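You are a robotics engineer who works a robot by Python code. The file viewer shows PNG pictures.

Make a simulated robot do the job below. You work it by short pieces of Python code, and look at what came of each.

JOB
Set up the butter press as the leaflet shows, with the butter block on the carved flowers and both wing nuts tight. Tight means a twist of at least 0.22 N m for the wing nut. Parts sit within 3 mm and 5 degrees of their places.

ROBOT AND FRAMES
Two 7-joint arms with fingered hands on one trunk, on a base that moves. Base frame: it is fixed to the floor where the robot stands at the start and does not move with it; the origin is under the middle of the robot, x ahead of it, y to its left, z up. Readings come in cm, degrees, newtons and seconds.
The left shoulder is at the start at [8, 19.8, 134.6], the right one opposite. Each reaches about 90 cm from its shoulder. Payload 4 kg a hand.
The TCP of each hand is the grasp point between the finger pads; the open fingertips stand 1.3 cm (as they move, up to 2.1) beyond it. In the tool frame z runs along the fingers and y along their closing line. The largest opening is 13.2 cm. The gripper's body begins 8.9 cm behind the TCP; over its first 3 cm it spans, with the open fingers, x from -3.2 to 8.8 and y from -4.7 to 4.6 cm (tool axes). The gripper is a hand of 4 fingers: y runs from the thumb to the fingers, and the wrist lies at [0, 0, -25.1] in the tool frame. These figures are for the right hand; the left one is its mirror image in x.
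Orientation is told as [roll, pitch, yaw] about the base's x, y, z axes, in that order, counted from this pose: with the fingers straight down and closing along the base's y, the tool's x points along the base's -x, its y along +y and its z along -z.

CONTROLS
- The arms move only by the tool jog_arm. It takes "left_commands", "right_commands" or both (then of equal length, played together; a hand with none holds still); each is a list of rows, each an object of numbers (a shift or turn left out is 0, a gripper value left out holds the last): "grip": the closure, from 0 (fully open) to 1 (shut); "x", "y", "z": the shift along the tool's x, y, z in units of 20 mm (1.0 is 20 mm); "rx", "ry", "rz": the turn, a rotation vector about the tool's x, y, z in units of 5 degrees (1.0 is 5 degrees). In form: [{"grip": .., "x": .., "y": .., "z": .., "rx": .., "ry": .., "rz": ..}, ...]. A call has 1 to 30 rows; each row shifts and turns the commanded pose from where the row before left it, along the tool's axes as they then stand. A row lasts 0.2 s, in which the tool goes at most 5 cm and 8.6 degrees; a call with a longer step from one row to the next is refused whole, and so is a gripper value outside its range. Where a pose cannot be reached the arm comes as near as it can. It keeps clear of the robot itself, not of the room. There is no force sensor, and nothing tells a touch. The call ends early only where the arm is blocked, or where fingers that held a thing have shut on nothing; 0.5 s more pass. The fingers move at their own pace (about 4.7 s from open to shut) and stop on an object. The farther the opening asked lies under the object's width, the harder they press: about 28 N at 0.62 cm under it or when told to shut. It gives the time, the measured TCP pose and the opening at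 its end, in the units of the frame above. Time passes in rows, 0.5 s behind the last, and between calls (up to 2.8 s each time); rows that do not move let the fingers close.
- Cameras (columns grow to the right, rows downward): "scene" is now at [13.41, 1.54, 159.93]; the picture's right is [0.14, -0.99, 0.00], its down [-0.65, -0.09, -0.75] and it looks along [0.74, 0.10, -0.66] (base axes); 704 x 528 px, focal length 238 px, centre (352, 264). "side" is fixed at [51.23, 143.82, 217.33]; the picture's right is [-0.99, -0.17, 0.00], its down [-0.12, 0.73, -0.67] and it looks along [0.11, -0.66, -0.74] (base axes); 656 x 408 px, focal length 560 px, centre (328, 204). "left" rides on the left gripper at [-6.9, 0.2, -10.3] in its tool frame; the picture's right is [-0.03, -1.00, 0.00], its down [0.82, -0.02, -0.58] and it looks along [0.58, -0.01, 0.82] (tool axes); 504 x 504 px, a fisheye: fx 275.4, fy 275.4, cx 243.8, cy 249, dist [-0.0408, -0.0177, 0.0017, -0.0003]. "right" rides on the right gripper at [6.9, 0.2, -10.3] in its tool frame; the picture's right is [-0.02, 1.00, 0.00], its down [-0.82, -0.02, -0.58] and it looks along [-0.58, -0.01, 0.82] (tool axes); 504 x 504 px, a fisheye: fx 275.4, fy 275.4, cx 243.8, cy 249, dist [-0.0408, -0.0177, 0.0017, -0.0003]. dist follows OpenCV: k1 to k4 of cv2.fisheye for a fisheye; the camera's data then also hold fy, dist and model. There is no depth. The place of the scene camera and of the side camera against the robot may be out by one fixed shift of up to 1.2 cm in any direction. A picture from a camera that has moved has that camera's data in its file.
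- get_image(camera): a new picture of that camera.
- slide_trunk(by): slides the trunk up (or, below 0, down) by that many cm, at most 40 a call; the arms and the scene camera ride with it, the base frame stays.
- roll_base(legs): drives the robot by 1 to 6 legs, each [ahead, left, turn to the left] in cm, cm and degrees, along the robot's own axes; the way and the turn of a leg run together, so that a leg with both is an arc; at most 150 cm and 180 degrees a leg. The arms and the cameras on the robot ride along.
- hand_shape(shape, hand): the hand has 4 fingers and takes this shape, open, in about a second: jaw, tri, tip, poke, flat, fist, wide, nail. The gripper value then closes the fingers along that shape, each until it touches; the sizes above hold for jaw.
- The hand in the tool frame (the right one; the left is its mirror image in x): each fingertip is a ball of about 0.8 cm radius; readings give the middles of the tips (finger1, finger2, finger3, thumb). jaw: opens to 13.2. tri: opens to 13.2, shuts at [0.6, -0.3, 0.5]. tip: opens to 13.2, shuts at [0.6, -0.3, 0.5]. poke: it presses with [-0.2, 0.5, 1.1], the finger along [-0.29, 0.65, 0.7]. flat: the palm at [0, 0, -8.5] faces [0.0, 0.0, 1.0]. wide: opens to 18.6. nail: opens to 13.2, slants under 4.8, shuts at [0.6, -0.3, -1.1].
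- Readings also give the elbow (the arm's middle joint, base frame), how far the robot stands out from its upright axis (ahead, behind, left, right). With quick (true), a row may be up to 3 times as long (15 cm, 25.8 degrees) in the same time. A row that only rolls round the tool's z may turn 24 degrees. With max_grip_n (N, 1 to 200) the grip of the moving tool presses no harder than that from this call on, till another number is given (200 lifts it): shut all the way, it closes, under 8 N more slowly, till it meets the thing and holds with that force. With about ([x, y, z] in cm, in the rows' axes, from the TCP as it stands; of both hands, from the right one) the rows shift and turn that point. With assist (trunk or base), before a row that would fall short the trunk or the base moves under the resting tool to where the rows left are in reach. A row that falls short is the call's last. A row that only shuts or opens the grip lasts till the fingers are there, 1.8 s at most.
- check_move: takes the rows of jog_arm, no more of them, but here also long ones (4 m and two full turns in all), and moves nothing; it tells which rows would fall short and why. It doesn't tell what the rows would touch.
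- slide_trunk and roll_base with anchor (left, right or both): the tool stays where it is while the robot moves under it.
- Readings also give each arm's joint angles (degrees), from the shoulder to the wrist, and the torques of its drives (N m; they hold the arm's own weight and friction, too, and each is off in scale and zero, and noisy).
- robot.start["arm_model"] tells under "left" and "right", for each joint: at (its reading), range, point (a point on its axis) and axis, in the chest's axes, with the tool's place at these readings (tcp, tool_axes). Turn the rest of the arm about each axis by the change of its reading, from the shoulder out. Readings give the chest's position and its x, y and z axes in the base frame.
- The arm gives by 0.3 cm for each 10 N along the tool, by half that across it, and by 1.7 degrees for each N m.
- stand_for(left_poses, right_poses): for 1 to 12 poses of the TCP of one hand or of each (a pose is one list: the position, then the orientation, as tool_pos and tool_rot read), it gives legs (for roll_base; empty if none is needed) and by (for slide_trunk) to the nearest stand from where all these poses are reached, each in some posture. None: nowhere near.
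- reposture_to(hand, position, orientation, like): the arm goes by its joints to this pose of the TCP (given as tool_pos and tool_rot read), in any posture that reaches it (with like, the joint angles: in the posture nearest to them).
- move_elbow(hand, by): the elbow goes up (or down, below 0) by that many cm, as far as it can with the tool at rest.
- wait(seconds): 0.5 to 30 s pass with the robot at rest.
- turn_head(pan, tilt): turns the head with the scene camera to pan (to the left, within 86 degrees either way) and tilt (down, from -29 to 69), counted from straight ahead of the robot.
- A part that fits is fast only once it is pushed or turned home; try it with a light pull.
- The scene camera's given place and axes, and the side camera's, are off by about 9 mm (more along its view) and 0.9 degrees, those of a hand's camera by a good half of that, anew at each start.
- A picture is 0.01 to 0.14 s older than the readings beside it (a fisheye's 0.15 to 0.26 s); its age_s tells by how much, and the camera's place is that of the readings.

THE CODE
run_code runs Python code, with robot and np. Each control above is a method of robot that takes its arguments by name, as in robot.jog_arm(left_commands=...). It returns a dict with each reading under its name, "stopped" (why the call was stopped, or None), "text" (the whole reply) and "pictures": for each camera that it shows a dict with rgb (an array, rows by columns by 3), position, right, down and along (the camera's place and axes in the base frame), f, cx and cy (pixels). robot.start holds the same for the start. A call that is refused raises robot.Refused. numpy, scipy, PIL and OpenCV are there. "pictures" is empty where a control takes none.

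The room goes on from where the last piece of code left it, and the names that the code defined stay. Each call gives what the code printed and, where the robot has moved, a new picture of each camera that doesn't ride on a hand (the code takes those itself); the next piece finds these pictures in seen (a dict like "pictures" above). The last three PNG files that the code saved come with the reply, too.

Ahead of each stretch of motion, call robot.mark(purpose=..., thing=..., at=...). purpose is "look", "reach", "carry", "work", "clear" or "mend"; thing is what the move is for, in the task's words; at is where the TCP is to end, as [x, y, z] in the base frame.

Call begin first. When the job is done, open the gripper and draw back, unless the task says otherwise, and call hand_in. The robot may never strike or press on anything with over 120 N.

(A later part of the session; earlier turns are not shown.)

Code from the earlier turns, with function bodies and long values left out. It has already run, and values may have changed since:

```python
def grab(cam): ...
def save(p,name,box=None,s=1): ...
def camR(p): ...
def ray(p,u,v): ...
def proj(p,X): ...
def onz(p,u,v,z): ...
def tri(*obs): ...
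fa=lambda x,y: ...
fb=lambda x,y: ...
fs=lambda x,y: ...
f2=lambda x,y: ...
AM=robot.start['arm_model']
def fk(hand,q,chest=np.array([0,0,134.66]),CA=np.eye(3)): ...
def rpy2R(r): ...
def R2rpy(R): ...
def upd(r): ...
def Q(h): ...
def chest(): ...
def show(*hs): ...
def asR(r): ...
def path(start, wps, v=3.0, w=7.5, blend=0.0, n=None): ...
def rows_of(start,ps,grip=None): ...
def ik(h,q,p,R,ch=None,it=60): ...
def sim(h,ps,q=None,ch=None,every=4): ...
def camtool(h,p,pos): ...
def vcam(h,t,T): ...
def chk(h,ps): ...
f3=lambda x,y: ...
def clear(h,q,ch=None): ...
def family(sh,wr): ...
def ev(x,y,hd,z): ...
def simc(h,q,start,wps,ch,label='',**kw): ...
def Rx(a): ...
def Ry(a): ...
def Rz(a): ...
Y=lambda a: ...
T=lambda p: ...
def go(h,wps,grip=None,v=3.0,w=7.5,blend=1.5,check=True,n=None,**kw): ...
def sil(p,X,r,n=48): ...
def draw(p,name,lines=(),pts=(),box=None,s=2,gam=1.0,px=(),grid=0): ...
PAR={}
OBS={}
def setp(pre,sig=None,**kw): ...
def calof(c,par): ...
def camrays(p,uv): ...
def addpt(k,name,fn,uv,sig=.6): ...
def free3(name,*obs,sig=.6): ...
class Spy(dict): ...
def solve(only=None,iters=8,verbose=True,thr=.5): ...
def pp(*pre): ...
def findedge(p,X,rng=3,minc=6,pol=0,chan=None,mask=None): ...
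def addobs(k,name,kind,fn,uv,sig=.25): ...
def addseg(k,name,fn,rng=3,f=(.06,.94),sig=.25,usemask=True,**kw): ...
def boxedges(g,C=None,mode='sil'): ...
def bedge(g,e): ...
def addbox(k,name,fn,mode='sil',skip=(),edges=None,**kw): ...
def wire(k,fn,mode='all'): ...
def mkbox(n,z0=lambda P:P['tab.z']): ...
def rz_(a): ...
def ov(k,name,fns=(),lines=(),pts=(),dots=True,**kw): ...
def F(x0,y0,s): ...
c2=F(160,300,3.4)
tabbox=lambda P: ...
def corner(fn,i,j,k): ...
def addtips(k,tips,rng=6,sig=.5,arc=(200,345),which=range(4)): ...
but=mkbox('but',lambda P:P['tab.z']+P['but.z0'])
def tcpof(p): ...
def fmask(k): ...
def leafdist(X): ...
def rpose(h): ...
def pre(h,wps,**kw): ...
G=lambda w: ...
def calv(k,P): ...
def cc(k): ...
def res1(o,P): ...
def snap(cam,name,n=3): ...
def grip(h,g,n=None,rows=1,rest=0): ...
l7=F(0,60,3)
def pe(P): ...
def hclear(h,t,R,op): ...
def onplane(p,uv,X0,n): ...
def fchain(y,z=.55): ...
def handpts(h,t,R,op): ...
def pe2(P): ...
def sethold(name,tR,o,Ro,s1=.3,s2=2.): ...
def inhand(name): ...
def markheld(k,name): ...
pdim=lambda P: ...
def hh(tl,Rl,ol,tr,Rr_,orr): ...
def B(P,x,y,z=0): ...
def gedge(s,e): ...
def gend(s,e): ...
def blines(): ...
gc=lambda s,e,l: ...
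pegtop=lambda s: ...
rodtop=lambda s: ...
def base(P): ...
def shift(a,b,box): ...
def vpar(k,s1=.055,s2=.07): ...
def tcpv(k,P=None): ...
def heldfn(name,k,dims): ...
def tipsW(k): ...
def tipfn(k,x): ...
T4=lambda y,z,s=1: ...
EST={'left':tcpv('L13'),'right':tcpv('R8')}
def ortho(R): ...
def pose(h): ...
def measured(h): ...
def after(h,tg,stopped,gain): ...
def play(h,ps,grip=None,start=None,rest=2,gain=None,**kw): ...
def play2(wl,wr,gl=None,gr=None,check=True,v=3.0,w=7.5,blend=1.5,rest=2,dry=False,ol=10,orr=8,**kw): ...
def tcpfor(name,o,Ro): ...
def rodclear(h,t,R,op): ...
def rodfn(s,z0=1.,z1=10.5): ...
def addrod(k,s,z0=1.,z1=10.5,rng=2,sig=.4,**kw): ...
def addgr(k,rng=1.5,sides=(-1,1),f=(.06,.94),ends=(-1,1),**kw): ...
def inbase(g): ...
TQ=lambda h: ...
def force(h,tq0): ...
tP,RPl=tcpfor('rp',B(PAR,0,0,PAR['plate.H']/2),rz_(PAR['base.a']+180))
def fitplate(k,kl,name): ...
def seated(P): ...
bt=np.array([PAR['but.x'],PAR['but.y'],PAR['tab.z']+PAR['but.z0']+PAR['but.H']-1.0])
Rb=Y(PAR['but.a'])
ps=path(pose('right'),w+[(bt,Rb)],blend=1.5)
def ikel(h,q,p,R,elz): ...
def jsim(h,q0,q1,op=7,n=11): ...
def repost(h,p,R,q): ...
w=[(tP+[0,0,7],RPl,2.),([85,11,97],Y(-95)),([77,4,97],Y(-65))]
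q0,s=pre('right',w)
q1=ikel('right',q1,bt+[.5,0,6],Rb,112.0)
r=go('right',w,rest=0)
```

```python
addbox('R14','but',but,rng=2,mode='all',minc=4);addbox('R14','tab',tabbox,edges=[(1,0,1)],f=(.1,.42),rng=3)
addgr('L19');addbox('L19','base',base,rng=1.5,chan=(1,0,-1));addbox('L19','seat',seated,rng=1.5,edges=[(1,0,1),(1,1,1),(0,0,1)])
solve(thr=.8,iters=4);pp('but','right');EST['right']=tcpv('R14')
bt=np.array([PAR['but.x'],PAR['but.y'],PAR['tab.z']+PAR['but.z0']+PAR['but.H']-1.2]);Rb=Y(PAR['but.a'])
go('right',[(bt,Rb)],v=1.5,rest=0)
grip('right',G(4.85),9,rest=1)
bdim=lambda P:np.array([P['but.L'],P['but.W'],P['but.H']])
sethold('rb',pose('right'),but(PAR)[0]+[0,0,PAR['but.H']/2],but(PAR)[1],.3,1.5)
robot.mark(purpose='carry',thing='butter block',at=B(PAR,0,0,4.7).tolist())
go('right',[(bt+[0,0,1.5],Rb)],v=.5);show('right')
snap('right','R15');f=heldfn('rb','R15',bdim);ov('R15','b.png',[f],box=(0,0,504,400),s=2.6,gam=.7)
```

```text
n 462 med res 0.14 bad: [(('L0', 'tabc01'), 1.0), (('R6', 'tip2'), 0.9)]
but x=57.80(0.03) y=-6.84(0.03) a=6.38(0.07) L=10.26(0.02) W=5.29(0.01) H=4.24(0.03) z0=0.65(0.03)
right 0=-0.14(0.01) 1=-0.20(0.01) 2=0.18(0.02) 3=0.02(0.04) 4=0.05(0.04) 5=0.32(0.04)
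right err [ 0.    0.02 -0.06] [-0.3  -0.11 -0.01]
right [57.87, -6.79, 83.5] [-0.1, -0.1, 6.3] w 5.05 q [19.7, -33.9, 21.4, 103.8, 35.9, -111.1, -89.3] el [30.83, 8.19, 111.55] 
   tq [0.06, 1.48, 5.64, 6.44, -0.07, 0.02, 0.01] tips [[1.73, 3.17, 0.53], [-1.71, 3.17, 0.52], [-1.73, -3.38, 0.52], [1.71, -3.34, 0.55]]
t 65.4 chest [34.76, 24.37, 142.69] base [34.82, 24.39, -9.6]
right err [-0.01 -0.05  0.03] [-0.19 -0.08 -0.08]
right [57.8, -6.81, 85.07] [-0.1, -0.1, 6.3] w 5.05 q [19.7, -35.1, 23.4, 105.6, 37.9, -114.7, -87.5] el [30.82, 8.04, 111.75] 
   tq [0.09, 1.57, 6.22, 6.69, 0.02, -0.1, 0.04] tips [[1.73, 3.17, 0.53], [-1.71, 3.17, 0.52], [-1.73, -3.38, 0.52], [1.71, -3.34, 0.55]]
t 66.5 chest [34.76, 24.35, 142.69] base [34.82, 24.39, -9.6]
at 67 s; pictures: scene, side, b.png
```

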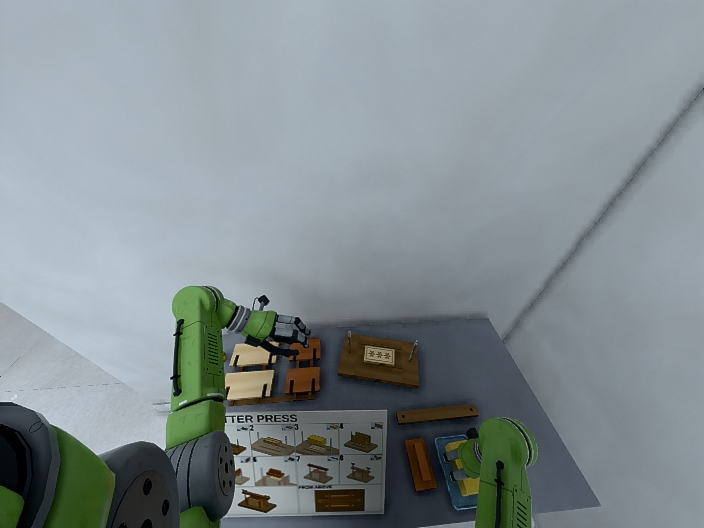

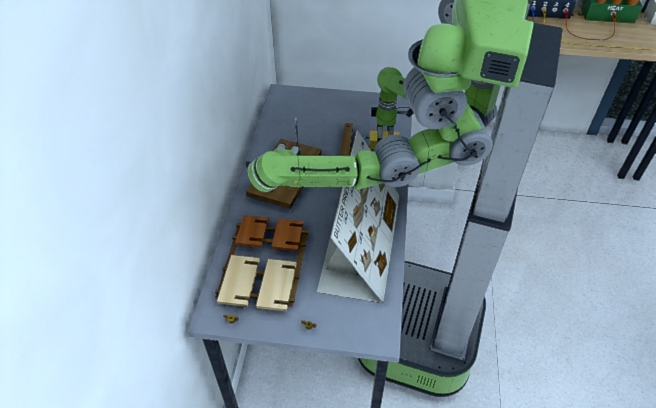

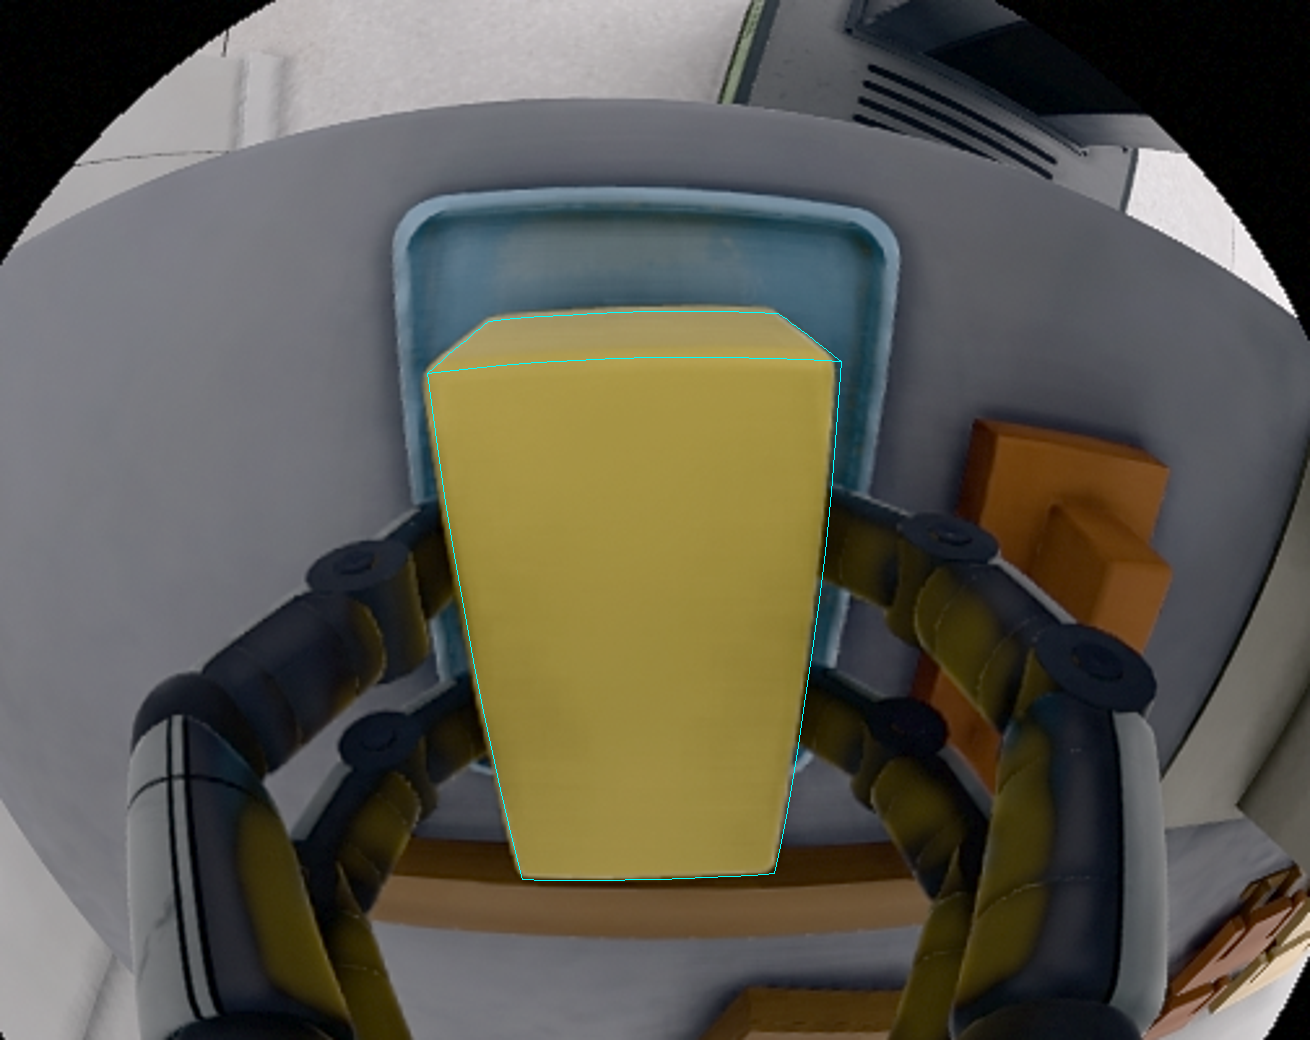

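```python
addbox('R15','rb',f,rng=2.5,mode='sil');solve(['rb']);pp('rb')
tB,RB=tcpfor('rb',B(PAR,0,0,PAR['plate.H']+PAR['but.H']/2),rz_(PAR['base.a']));print(tB,R2rpy(RB))
w=[([58.5,-6.8,88],Rb,1.5),([64,-5,92],Y(25)),([75,2,95],Y(62)),([83,11,95.5],RB),(tB+[0,0,6],RB,2.),(tB+[0,0,1.2],RB,1.3)]
ps=path(pose('right'),w+[(tB,RB)],v=2.6,blend=1.5);q,s=pre('right',w+[(tB,RB)],v=2.6,blend=1.5)
rc=min(rodclear('right',*a,7.5) for a in ps);hc=np.min([hclear('right',*a,7.5) for a in ps],0);print(rc,hc);sim('right',ps,every=3)
```

```text
n 6 med res 0.15 bad: [(('R15', 'rb(1, 0, 0)'), 1.3)]
rb 0=0.03(0.01) 1=-0.07(0.01) 2=0.94(0.01) 3=-0.27(0.24) 4=0.21(0.12) 5=0.02(0.09)
[89.52 12.06 87.42] [-0.27 -0.21 79.39]
right        23 q [ -19.   27.    8.   55.   35. -109. -125.] maxerr 0.00 minclear 3.9 end 3.9 el [ 59.   7. 116.]
1.6678269206459606 [10.38  5.25]
0 [58. -7. 86.] [0. 0. 6.] q [  19.  -36.   25.  106.   40. -119.  -85.] e0.00 el [ 31.   8. 112.] wr [ 58.  -7. 112.]
3 [62. -6. 91.] [ 0.  0. 19.] q [  12.  -33.   32.  105.   48. -131.  -83.] e0.00 el [ 34.   6. 112.] wr [ 62.  -6. 116.]
6 [68. -2. 93.] [ 0.  0. 40.] q [   2.  -25.   36.   98.   54. -141.  -86.] e0.00 el [ 39.   4. 112.] wr [ 68.  -2. 118.]
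9 [74.  2. 95.] [-0. -0. 59.] q [  -7.  -14.   36.   90.   58. -145.  -94.] e0.00 el [ 45.   3. 112.] wr [ 74.   2. 120.]
12 [80.  7. 95.] [-0. -0. 72.] q [ -14.   -3.   32.   81.   56. -143. -101.] e0.00 el [ 50.   4. 113.] wr [ 79.   7. 120.]
15 [85. 11. 95.] [-0. -0. 79.] q [ -19.   10.   25.   72.   51. -136. -109.] e0.00 el [ 55.   6. 115.] wr [ 85.  11. 120.]
18 [89. 12. 93.] [-0. -0. 79.] q [ -19.   22.   16.   62.   43. -124. -117.] e0.00 el [ 59.   7. 116.] wr [ 89.  12. 118.]
21 [90. 12. 89.] [-0. -0. 79.] q [ -19.   26.   10.   57.   38. -114. -122.] e0.00 el [ 59.   7. 116.] wr [ 89.  12. 114.]
22 [90. 12. 87.] [-0. -0. 79.] q [ -19.   27.    8.   55.   35. -109. -125.] e0.00 el [ 59.   7. 116.] wr [ 89.  12. 113.]
at 67 s; pictures: none, as the robot has not moved
```

```python
def basefit(k,rng,sg):
    fr=lambda a,b:(a,b) if sg>0 else (1-b,1-a)
    addgr(k,rng,f=fr(.85,.97),ends=(sg,));addbox(k,'base',base,rng=rng,chan=(1,0,-1),edges=[(0,0,1),(0,1,1)],f=fr(.55,.95));addbox(k,'base',base,rng=rng,chan=(1,0,-1),edges=[(1,0,1),(1,1,1)])
def leftbase(k,rng=1.5):
    addbox(k,'base',base,rng=rng,chan=(1,0,-1),edges=[(0,1,1),(1,1,0)]);addbox(k,'base',base,rng=rng,chan=(1,0,-1),edges=[(0,0,1)],f=(.55,.95));addrod(k,1,8,13,rng=rng)
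r=go('right',w,v=2.6);show('right')
snap('right','R16');snap('left','L20');f=heldfn('rb','R16',bdim)
for k in list(OBS):
    if k[1].startswith('rb('): del OBS[k]
for rng in(3,1.5):
    basefit('R16',rng,-1);addbox('R16','rb',f,rng=rng);leftbase('L20');addbox('L20','rb',f,rng=2)
    solve(['rb','v_R16','v_L20'],thr=.7,iters=5)
pp('rb');print(inbase(f(PAR)),PAR['plate.H']+PAR['but.H']/2)
ov('L20','a.png',[f,seated,base],lines=blines(),box=(120,0,340,160),s=5,gam=.6);ov('R16','b.png',[f,seated,base],lines=blines()[:8],box=(0,0,504,400),s=2.6,gam=.7)
```

```text
right err [0.09 0.17 0.14] [-0.05 -0.32  0.02]
right [89.74, 12.23, 88.77] [-0.6, -0.2, 79.5] w 5.03 q [-19.0, 25.8, 9.5, 57.5, 36.9, -112.5, -123.0] el [59.0, 7.15, 116.12] 
   tq [0.72, 17.52, 11.54, 6.99, 0.01, -0.01, -0.02] tips [[1.73, 3.17, 0.53], [-1.71, 3.17, 0.52], [-1.73, -3.38, 0.52], [1.71, -3.34, 0.55]]
t 72.3 chest [34.82, 24.43, 142.97] base [34.82, 24.39, -9.6]
n 24 med res 0.14 bad: [(('R16', 'rb(1, 0, 0)'), 1.2)]
n 25 med res 0.14 bad: [(('R16', 'rb(1, 0, 0)'), 1.1), (('L20', 'rb(2, 0, 1)'), 0.7)]
rb 0=0.03(0.01) 1=-0.05(0.01) 2=0.92(0.01) 3=-0.23(0.22) 4=0.22(0.12) 5=-0.17(0.07)
(array([0.17, 0.01, 4.97]), array([-0.28, -0.06,  0.22])) 3.7174770946405236
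at 72 s; pictures: scene, side, a.png, b.png
```

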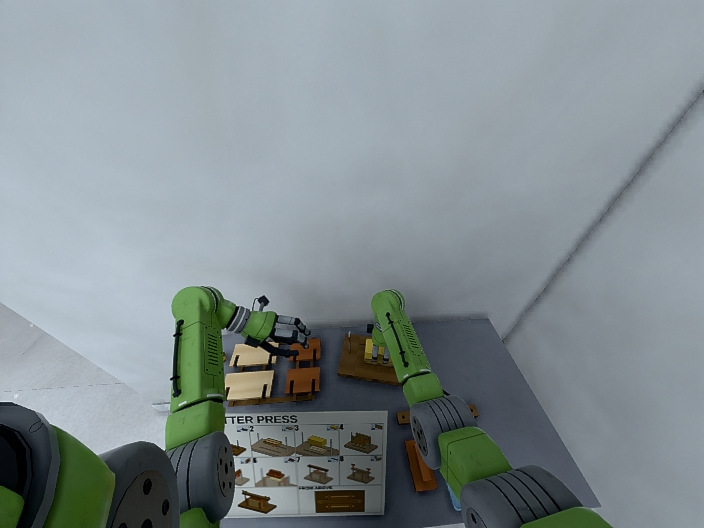

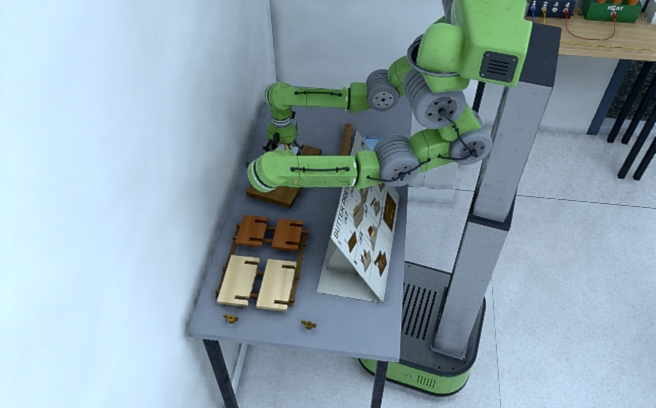

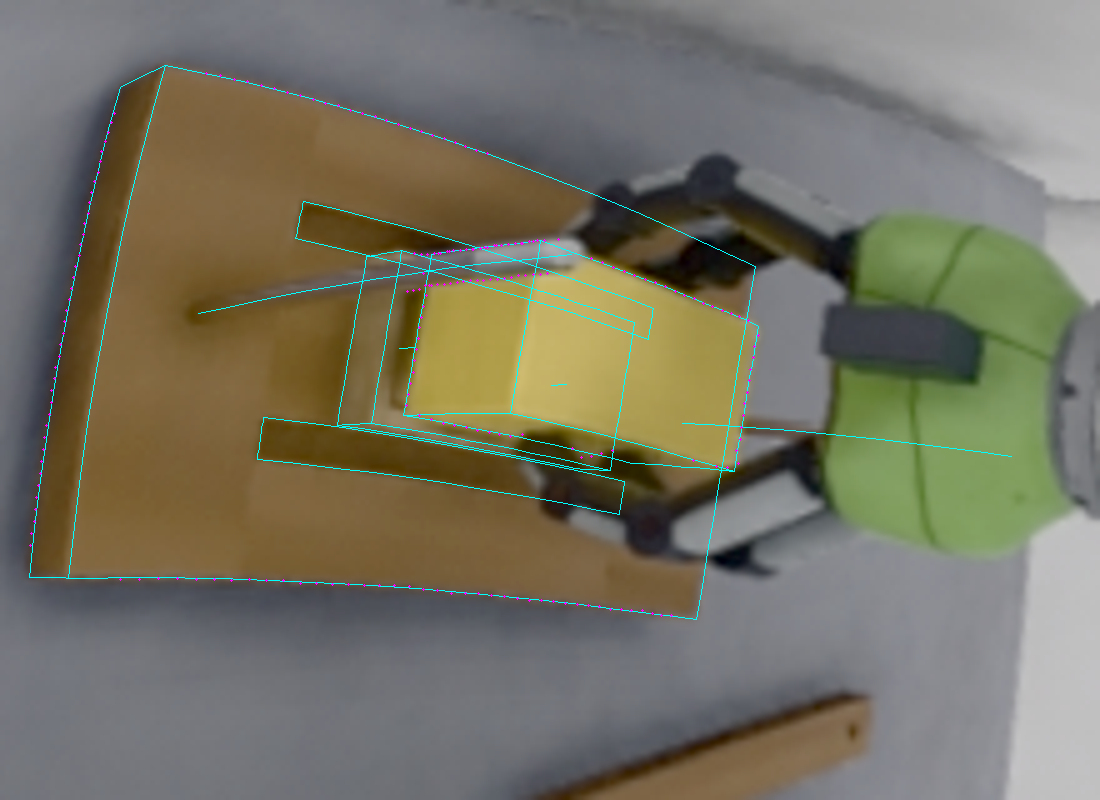

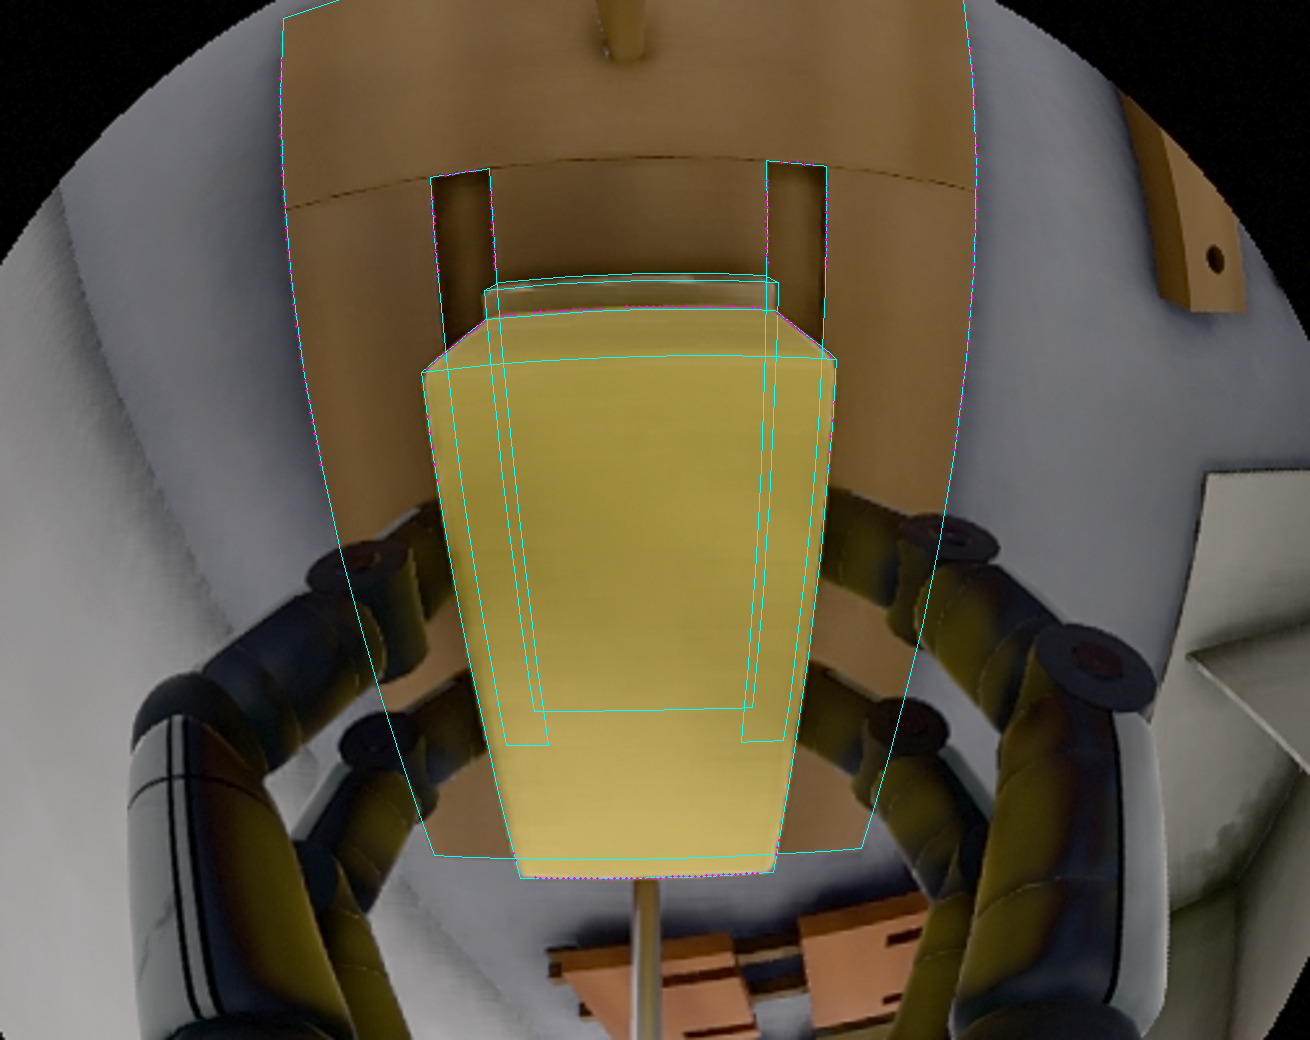

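```python
EST['right']=tcpv('R16');tq0=TQ('right')
tB,RB=tcpfor('rb',B(PAR,0.01,0,PAR['plate.H']+PAR['but.H']/2),rz_(PAR['base.a']))
go('right',[(tB+[0,0,.5],RB,.4),(tB-[0,0,.03],RB,.2)],blend=0,rest=0);print(force('right',tq0))
robot.mark(purpose='clear',thing='butter block',at=(tB+[0,0,8]).tolist())
grip('right',G(6.8))
go('right',[(tB+[0,0,3],RB,1.2),(tB+[0,0,9],RB)],blend=1)
snap('right','R17');snap('left','L21')
setp('bs',x=(0,.3),y=(0,.3),a=(0,2),H=(4.3,.2))
def bs(P): return B(P,P['bs.x'],P['bs.y'],P['plate.H']),rz_(P['base.a']+P['bs.a']),np.array([-P['but.L']/2,-P['but.W']/2,0]),np.array([P['but.L']/2,P['but.W']/2,P['bs.H']])
for rng in(3,1.5):
    basefit('R17',rng,-1);addbox('R17','bs',bs,rng=rng,chan=(0,1,-1));leftbase('L21');addbox('L21','bs',bs,rng=2,chan=(0,1,-1))
    solve(['bs','v_R17','v_L21'],thr=.7,iters=5)
pp('bs')
ov('L21','a.png',[bs,seated,base],lines=blines(),box=(120,0,340,160),s=5,gam=.6);ov('R17','b.png',[bs,base],lines=blines()[:8],box=(100,20,400,320),s=3.5,gam=.7)
```

```text
right err [ 0.02 -0.11  0.09] [-0.04 -0.36  0.3 ]
[ 1.11 -0.36 -2.24]
right [89.53, 12.0, 87.47] [-0.6, -0.2, 79.5] w 6.7 q [-18.8, 26.4, 8.1, 56.1, 35.2, -109.3, -124.8] el [58.93, 7.13, 116.07] 
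   tq [0.4, 16.41, 10.18, 5.75, -0.05, 0.07, -0.02] tips [[1.88, 4.12, 0.45], [-1.78, 4.24, 0.54], [-1.79, -4.16, 0.56], [1.78, -4.18, 0.56]]
t 75.1 chest [34.78, 24.43, 142.97] base [34.82, 24.39, -9.6]
right err [-0.04  0.04  0.12] [-0.15  0.07  0.11]
n 27 med res 0.20 bad: [(('R17', 'bs(2, 0, 1)'), 1.3), (('L21', 'bs(2, 1, 0)'), 1.1)]
n 27 med res 0.21 bad: [(('R17', 'bs(2, 0, 0)'), 0.7), (('R17', 'bs(2, 0, 1)'), 1.2), (('L21', 'bs(2, 1, 0)'), 1.0)]
bs x=-0.13(0.01) y=-0.03(0.01) a=-0.12(0.15) H=4.33(0.02)
at 77 s; pictures: scene, side, a.png, b.png
```

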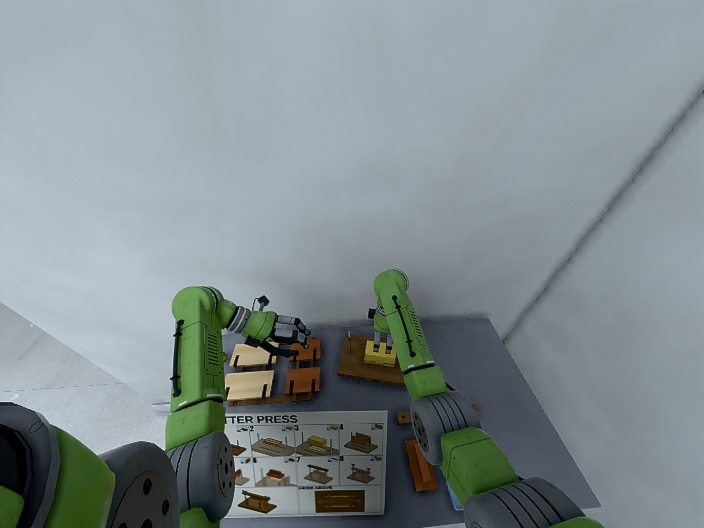

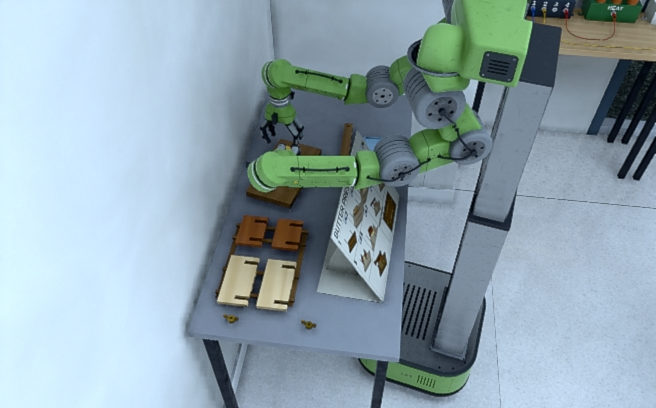

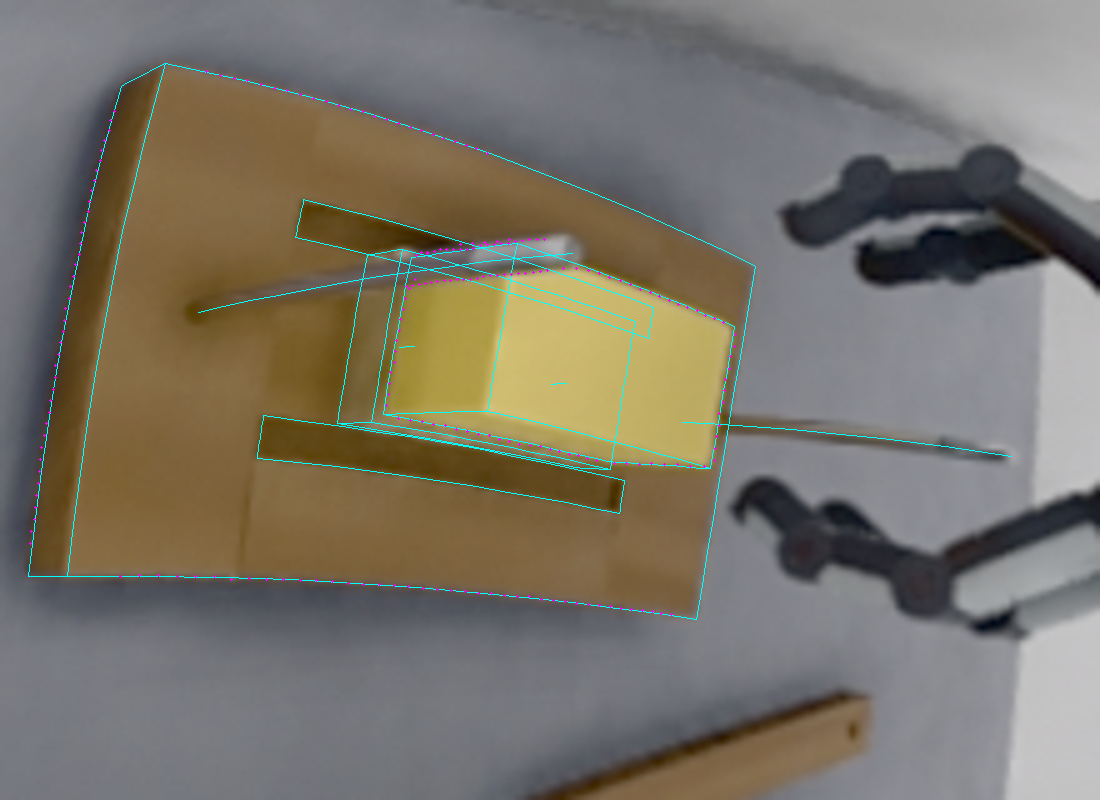

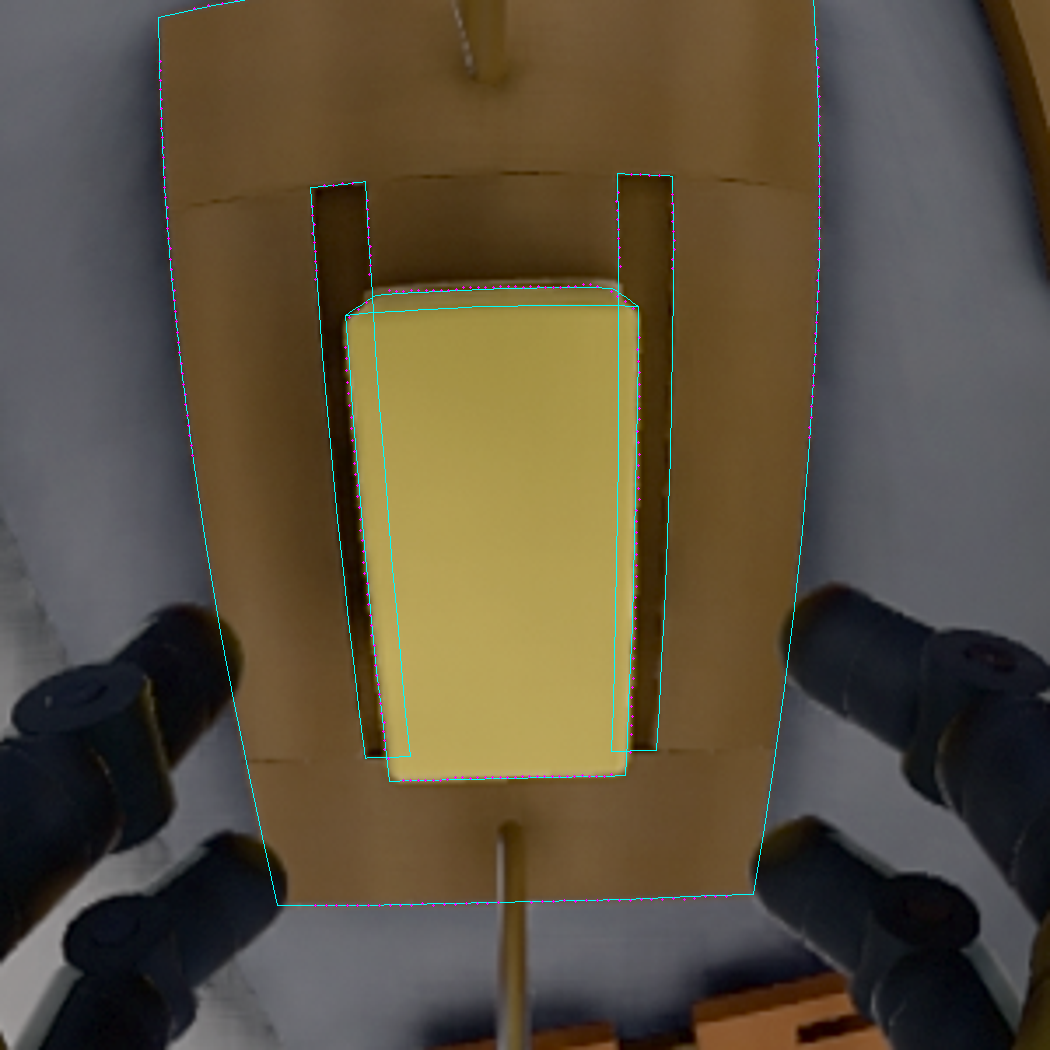

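```python
setp('rack',z=(2.2,1.));setp('lw',L=(16.1,.4),W=(8.8,.5),H=(1.2,.1),s=(6.1,.3),sw=(1.3,.2),sd=(4,.5));setp('sw',L=(10.8,.5),W=(8.2,.5),H=(1.2,.1),s=(3.6,.3),sw=(1.3,.2),sd=(4,.5))
wdim=lambda t:(lambda P:np.array([P[t+'.L'],P[t+'.W'],P[t+'.H']]))
def wallfn(n,t):
    return lambda P:(np.array([P[n+'.x'],P[n+'.y'],P['tab.z']+P['rack.z']+P[t+'.H']/2]),rz_(P[n+'.a']),-wdim(t)(P)/2,wdim(t)(P)/2)
WT={'lf':'lw','ln':'lw','sf':'sw','sn':'sw'};WF={n:wallfn(n,t) for n,t in WT.items()}
for n,(x,y) in {'lf':(92,58),'ln':(81,58),'sf':(93,40),'sn':(82,39)}.items(): setp(n,x=x,y=y,a=92)
l8=F(0,0,2.5)
# corner index: i=1 -> +y end, j=1 -> slot side
O={'lf':{(0,0):[('S',fa(308,330)),('C2',c2(256,150))][:1]+[('C2',c2(407,140)),('L8',l8(272,135))],(0,1):[('S',fa(477,349)),('C2',c2(397,212)),('L8',l8(331,153))],(1,1):[('S',fa(408,622)),('C2',c2(235,224)),('L7',l7(1374,272))],(1,0):[('S',fa(222,598)),('C2',c2(256,150)),('L7',l7(1483,273)),('L8',l8(68,277))]},
'ln':{(0,0):[('S',fa(526,353)),('C2',c2(389,238)),('L8',l8(362,157))],(0,1):[('S',fa(700,373)),('C2',c2(375,326)),('L8',l8(453,192))],(1,1):[('S',fa(643,648)),('C2',c2(198,339)),('L7',l7(1152,291)),('L8',l8(176,388))],(1,0):[('S',fa(458,626)),('C2',c2(226,250)),('L7',l7(1331,276)),('L8',l8(114,324))]},
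'sf':{(0,0):[('S',fa(384,92)),('C2',c2(548,131)),('L8',l8(444,55))],(0,1):[('S',fa(532,106)),('C2',c2(546,201)),('L8',l8(515,66))],(1,1):[('S',fa(489,262)),('C2',c2(439,207)),('L8',l8(388,119))],(1,0):[('S',fa(333,246)),('C2',c2(446,137)),('L8',l8(326,106))]},
'sn':{(0,0):[('S',fa(592,111)),('C2',c2(545,227)),('L8',l8(548,74))],(0,1):[('S',fa(743,126)),('C2',c2(542,309)),('L8',l8(644,101))],(1,1):[('S',fa(706,285)),('C2',c2(425,317)),('L8',l8(518,152))],(1,0):[('S',fa(551,269)),('C2',c2(433,234)),('L8',l8(422,126))]}}
for n in O:
    for (i,j),ob in O[n].items():
        for k,uv in ob: addpt(k,n+'c%d%d'%(i,j),corner(WF[n],i,j,1),uv,1.)
WN=['rack','lw','sw','lf','ln','sf','sn'];solve(WN)
def slotlines(fn,t,zs=(1,)):
    # named segments of the slots on the faces zs
    D={}
    for z in zs:
        for s in(-1,1):
            for e in(-1,1):
                def g(P,s=s,e=e,z=z):
                    o,R,lo,hi=fn(P);x=s*P[t+'.s']+e*P[t+'.sw']/2;return np.array([[x,hi[1],z*hi[2]],[x,hi[1]-P[t+'.sd'],z*hi[2]]])@R.T+o
                D['s%d%d%d'%(s,e,z)]=g
            def g(P,s=s,z=z):
                o,R,lo,hi=fn(P);return np.array([[s*P[t+'.s']+e*P[t+'.sw']/2,hi[1]-P[t+'.sd'],z*hi[2]] for e in(-1,1)])@R.T+o
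            D['b%d%d'%(s,z)]=g
    return D
for k,ns in(('L7',['lf','ln']),('L8',list(WT)),('L10',list(WT))):
    for n in ns: addbox(k,n,WF[n],rng=1.5,mode='all',sig=.4)
solve(WN+['v_L10'],thr=.9);pp(*WN)
wl_=lambda:[g(PAR) for n in WT for g in slotlines(WF[n],WT[n]).values()]
ov('L10','a.png',list(WF.values()),lines=wl_(),box=(30,0,290,140),s=6);ov('L21','b.png',list(WF.values()),lines=wl_(),box=(0,0,252,330),s=3.3)
```

```text
n 51 med res 0.23 bad: [(('L8', 'lfc00'), 0.6), (('L8', 'lnc00'), 0.6), (('L8', 'lnc11'), 0.7), (('L8', 'lnc10'), 0.6)]
n 120 med res 0.22 bad: [(('L8', 'lf(0, 1, 0)'), 1.1), (('L8', 'lf(1, 0, 1)'), 1.0), (('L8', 'ln(1, 1, 0)'), 1.0), (('L8', 'ln(2, 1, 0)'), 1.0), (('L10', 'sf(0, 1, 0)'), 1.0)]
rack z=1.60(0.03)
lw L=16.27(0.04) W=8.52(0.03) H=1.20(0.02) s=6.10(0.30) sw=1.30(0.20) sd=4.00(0.50)
sw L=11.11(0.05) W=7.95(0.05) H=1.22(0.02) s=3.60(0.30) sw=1.30(0.20) sd=4.00(0.50)
lf x=92.61(0.04) y=57.96(0.03) a=92.26(0.23)
ln x=81.49(0.03) y=57.40(0.02) a=92.32(0.17)
sf x=93.63(0.07) y=39.28(0.06) a=91.85(0.52)
sn x=82.42(0.05) y=38.87(0.05) a=92.27(0.30)
at 77 s; pictures: a.png, b.png
```

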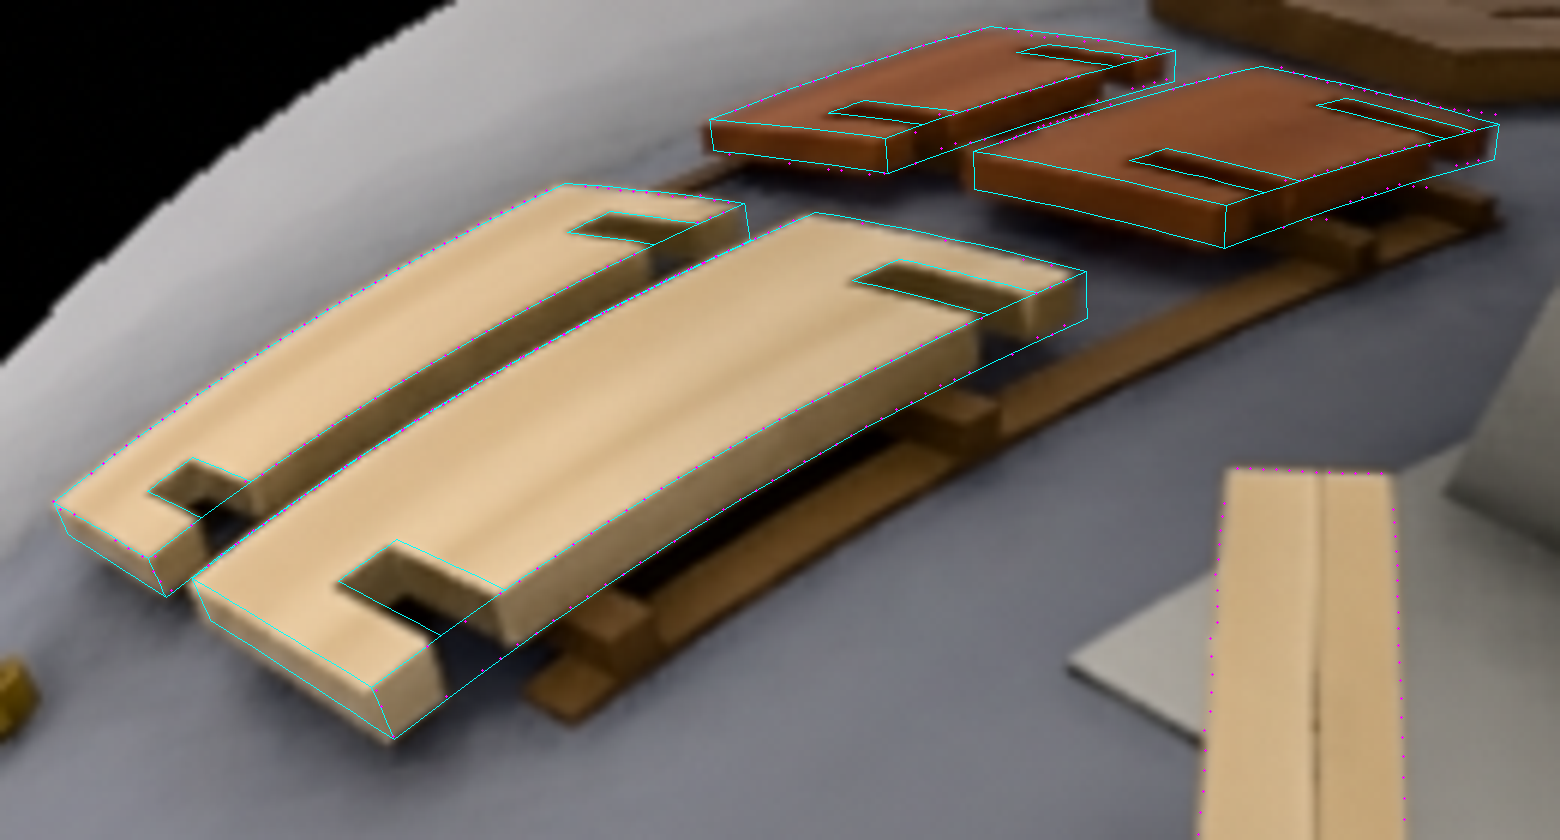

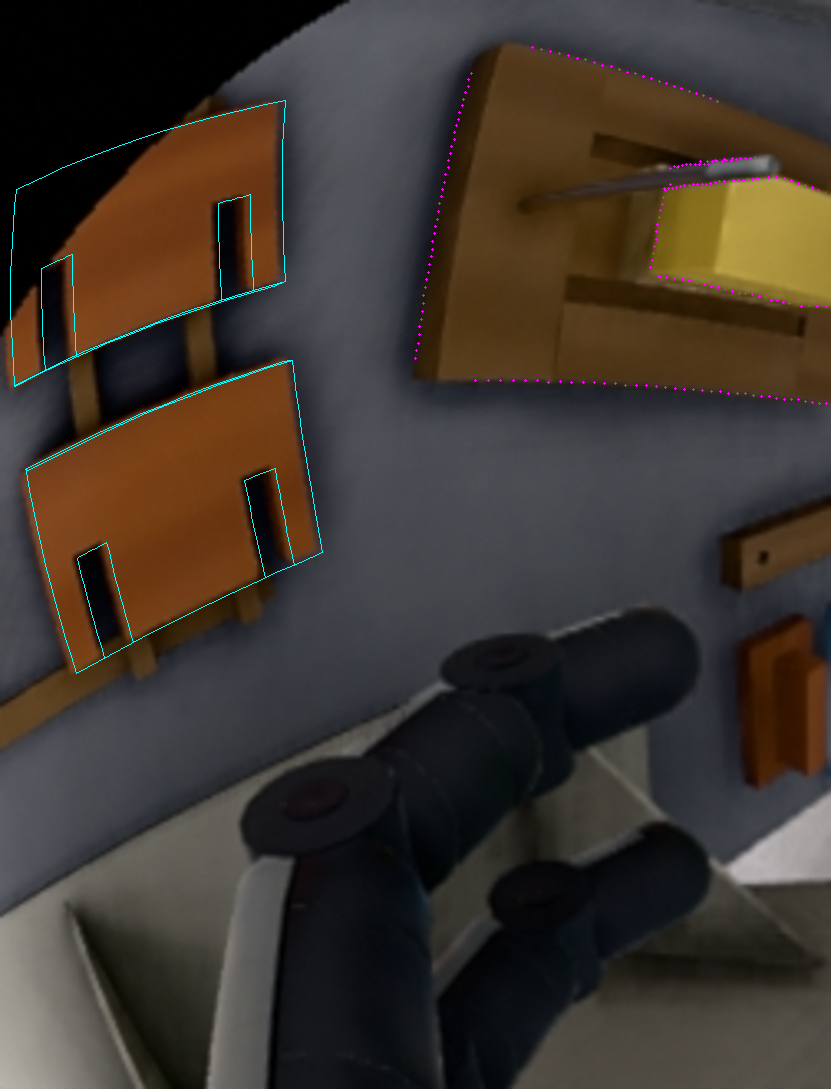

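```python
def pickpose(n,uoff,yaw):
    o,R,_,_=WF[n](PAR);return o+uoff*R[:,0]+[0,0,.52],Y(PAR[n+'.a']-90+yaw)
def rightgrasp(o,R,tsign,uoff,xsign,depth,W):
    # t: toward the top edge; right tool z=-t, x=xsign*u
    t=tsign*R[:,1];x=xsign*R[:,0];RR=np.c_[x,np.cross(-t,x),-t];return o+uoff*R[:,0]+(W/2-depth+.5)*t,RR
for n in('lf','ln'):
    tg,Rg=pickpose(n,-3.0,-90);print(n,tg,R2rpy(Rg))
    q,s=pre('left',[(tg+[0,0,8],Rg)]) if n=='lf' else simc('left',q,s,[(tg+[0,0,8],Rg)],chest())
    for ez in(118,120,122,124):
        qq=ikel('left',q,tg,Rg,ez);print('   ',ez,qq.round(0),clear('left',qq).round(1),fk('left',qq,*chest())[2][3].round(1))
    q,s=simc('left',q,s,[(tg,Rg)],chest())
    o,R,_,_=WF[n](PAR);a,Ra=Rg.T@(o-tg),Rg.T@R
    tH=np.array([85,28,107.]);RH=rpy2R([-62,0,0]);q,s=simc('left',q,s,[(tg+[0,0,8],Rg),(tH,RH)],chest())
    oW,RW=tH+RH@a,RH@Ra
    for uo in(2.6,2.9):
        tR,RR=rightgrasp(oW,RW,1,uo,1,.9,8.5);print(uo,tR,R2rpy(RR),hh(tH,RH,8.2,tR,RR,3.2),hh(tH,RH,8.2,tR,RR,.9),hh(tH,RH,10,tR,RR,.9),hh(tH-4*RH[:,2],RH,10,tR,RR,.9),hclear('right',tR,RR,3))
qr,s=pre('right',[(tR-6*RR[:,2],RR)]);qr,s=simc('right',qr,s,[(tR,RR)],chest())
qr,s=simc('right',qr,s,[(B(PAR,-2.9,-3.6,24),Y(79.4))],chest());qr,s=simc('right',qr,s,[(B(PAR,-2.9,-3.6,7.6),Y(79.4))],chest())
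```

```text
lf [92.73 54.96 82.59] [  0.     0.   -87.74]
left         14 q [  24.   22.    8.   68.   42. -122.   30.] maxerr 0.01 minclear 2.0 end 2.0 el [ 63.  47. 115.]
    118 [ 24.  17.  29.  31.  27. -92.  15.] 3.6 [ 64.7  47.6 118. ]
    120 [ 24.  16.  38.  19.  25. -87.  13.] 5.1 [ 65.5  47.8 120. ]
    122 [ 24.  17.  44.   8.  23. -82.  11.] 6.5 [ 66.4  48.  122. ]
    124 [ 24.  19.  46.   2.  22. -79.  10.] 7.3 [ 67.   48.2 123.1]
             3 q [  24.   28.   -2.   57.   31. -100.   18.] maxerr 0.00 minclear 1.0 end 1.0 el [ 64.  47. 115.]
             17 q [  20.  -18.   63.   53.  111. -131.  140.] maxerr 0.01 minclear 1.2 end 3.7 el [ 55.  44. 118.]
2.6 [ 79.4   25.73 110.16] [28.  0.  0.] 0.062092237819089346 0.08599088765782081 0.06934760376890647 0.2970185080615777 (np.float64(11.380613126431658), np.float64(27.9151077091841))
2.9 [ 79.1   25.73 110.16] [28.  0.  0.] 0.35543866952802916 0.38178705483016806 0.3672722993823365 0.5880977470006559 (np.float64(11.085172953550106), np.float64(27.9151077091841))
ln [81.61 54.4  82.59] [  0.     0.   -87.68]
             14 q [  28.    3.    7.   96.   51. -136.   35.] maxerr 0.01 minclear -1.3 end -1.2 el [ 53.  45. 110.]
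    118 [ 28. -20.  65.  32.  27. -92.  12.] 0.1 [ 54.1  45.3 118. ]
    120 [ 28. -21.  74.  20.  25. -87.   9.] 1.2 [ 54.9  45.6 120. ]
    122 [ 28. -20.  80.   9.  23. -82.   7.] 2.4 [ 55.8  45.9 122. ]
    124 [ 28. -19.  84.   2.  22. -79.   6.] 3.0 [ 56.4  46.1 123.1]
             3 q [  28.    7.   -2.   87.   37. -113.   21.] maxerr 0.00 minclear -4.0 end -4.0 el [ 53.  45. 110.]
             17 q [  20.  -20.   69.   47.  109. -129.  137.] maxerr 0.01 minclear -2.7 end 4.5 el [ 55.  44. 119.]
2.6 [ 79.4   25.73 110.16] [28.  0.  0.] 0.06209223781908668 0.0859908876578186 0.06934760376890736 0.2970185080615786 (np.float64(11.380613126431657), np.float64(27.915107709184085))
2.9 [ 79.1   25.73 110.16] [28.  0.  0.] 0.3554386695280265 0.3817870548301663 0.36727229938233696 0.5880977470006568 (np.float64(11.085172953550103), np.float64(27.915107709184085))
right        12 q [ -20.  -16.   88.   49.   89. -147.   -6.] maxerr 0.00 minclear 7.4 end 16.5 el [ 52.   6. 125.]
             2 q [ -24.  -14.   75.   56.   80. -137.  -13.] maxerr 0.00 minclear 12.4 end 12.4 el [ 51.   7. 122.]
             12 q [ -15.   31.   24.   61.   67. -156.  -97.] maxerr 0.00 minclear 11.5 end 11.5 el [ 64.   6. 122.]
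             6 q [ -15.   38.   -2.   57.   37. -112. -127.] maxerr 0.00 minclear 7.6 end 7.6 el [ 62.   6. 118.]
at 77 s; pictures: none, as the robot has not moved
```

```python
tg,Rg=pickpose('lf',-3.05,-90)
q1,_=ik('left',[24,17,44,8,23,-82,11],tg+[0,0,13],Rg);q1=ikel('left',q1,tg+[0,0,13],Rg,124.5);jsim('left',Q('left'),q1,n=7)
simc('left',q1,(tg+[0,0,13],Rg),[(tg,Rg)],chest())
robot.mark(purpose='reach',thing='long wall',at=tg.tolist())
r=repost('left',tg+[0,0,13],Rg,q1)
if not r['stopped']:
    go('left',[(tg+[0,0,4],Rg)],grip=G(9.4),v=1.,rest=3,gain=.5);show('left')
    snap('left','L22');ov('L22','a.png',list(WF.values()),lines=wl_(),box=(0,0,504,400),s=2.6)
```

```text
[ 80.7  36.1 109.7] [-50.   0.  -0.] [  29.  -36.   96.   39.  109. -146.  143.] arm 10.9 hand 12.4 tab 25.4 rod 19.3
[ 82.8  38.2 106.1] [-43.  -8.  -9.] [  29.  -29.   92.   35.   97. -140.  123.] arm 9.8 hand 13.8 tab 21.9 rod 17.7
[ 84.8  40.8 102.9] [-33. -15. -21.] [  28.  -22.   87.   32.   84. -133.  103.] arm 9.0 hand 14.3 tab 19.0 rod 16.7
[ 86.8  43.8 100. ] [-22. -17. -36.] [  27.  -16.   83.   28.   72. -127.   83.] arm 8.7 hand 15.3 tab 16.8 rod 17.5
[88.7 47.2 97.8] [-11. -15. -53.] [  26.   -9.   78.   25.   60. -121.   63.] arm 8.9 hand 17.0 tab 15.3 rod 20.1
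[90.7 51.  96.2] [ -3.  -9. -70.] [  25.   -3.   73.   21.   47. -115.   43.] arm 9.5 hand 19.1 tab 14.5 rod 23.6
[92.7 54.9 95.6] [  0.   0. -88.] [  24.    4.   69.   18.   35. -109.   23.] arm 10.4 hand 21.4 tab 14.4 rod 24.4
             5 q [ 24.  16.  40.  16.  25. -86.  12.] maxerr 0.00 minclear 5.5 end 5.5 el [ 66.  48. 121.]
left err [ 0.06 -0.05 -0.08] [-0.27 -0.02 -0.06]
left err [ 0.15  0.12 -0.07] [-0.08  0.13  0.01]
left [92.95, 55.08, 86.5] [-0.2, -0.1, -87.8] w 9.04 q [24.1, 9.8, 52.3, 16.2, 28.0, -93.7, 15.6] el [64.13, 47.34, 121.66] 
   tq [-0.32, 13.91, 12.85, 6.2, -0.01, 0.05, -0.08] tips [[-1.78, 5.52, 0.62], [1.85, 5.49, 0.54], [1.77, -5.38, 0.62], [-1.81, -5.45, 0.46]]
t 81.9 chest [34.76, 24.51, 142.69] base [34.82, 24.39, -9.6]
at 82 s; pictures: scene, side, a.png
```

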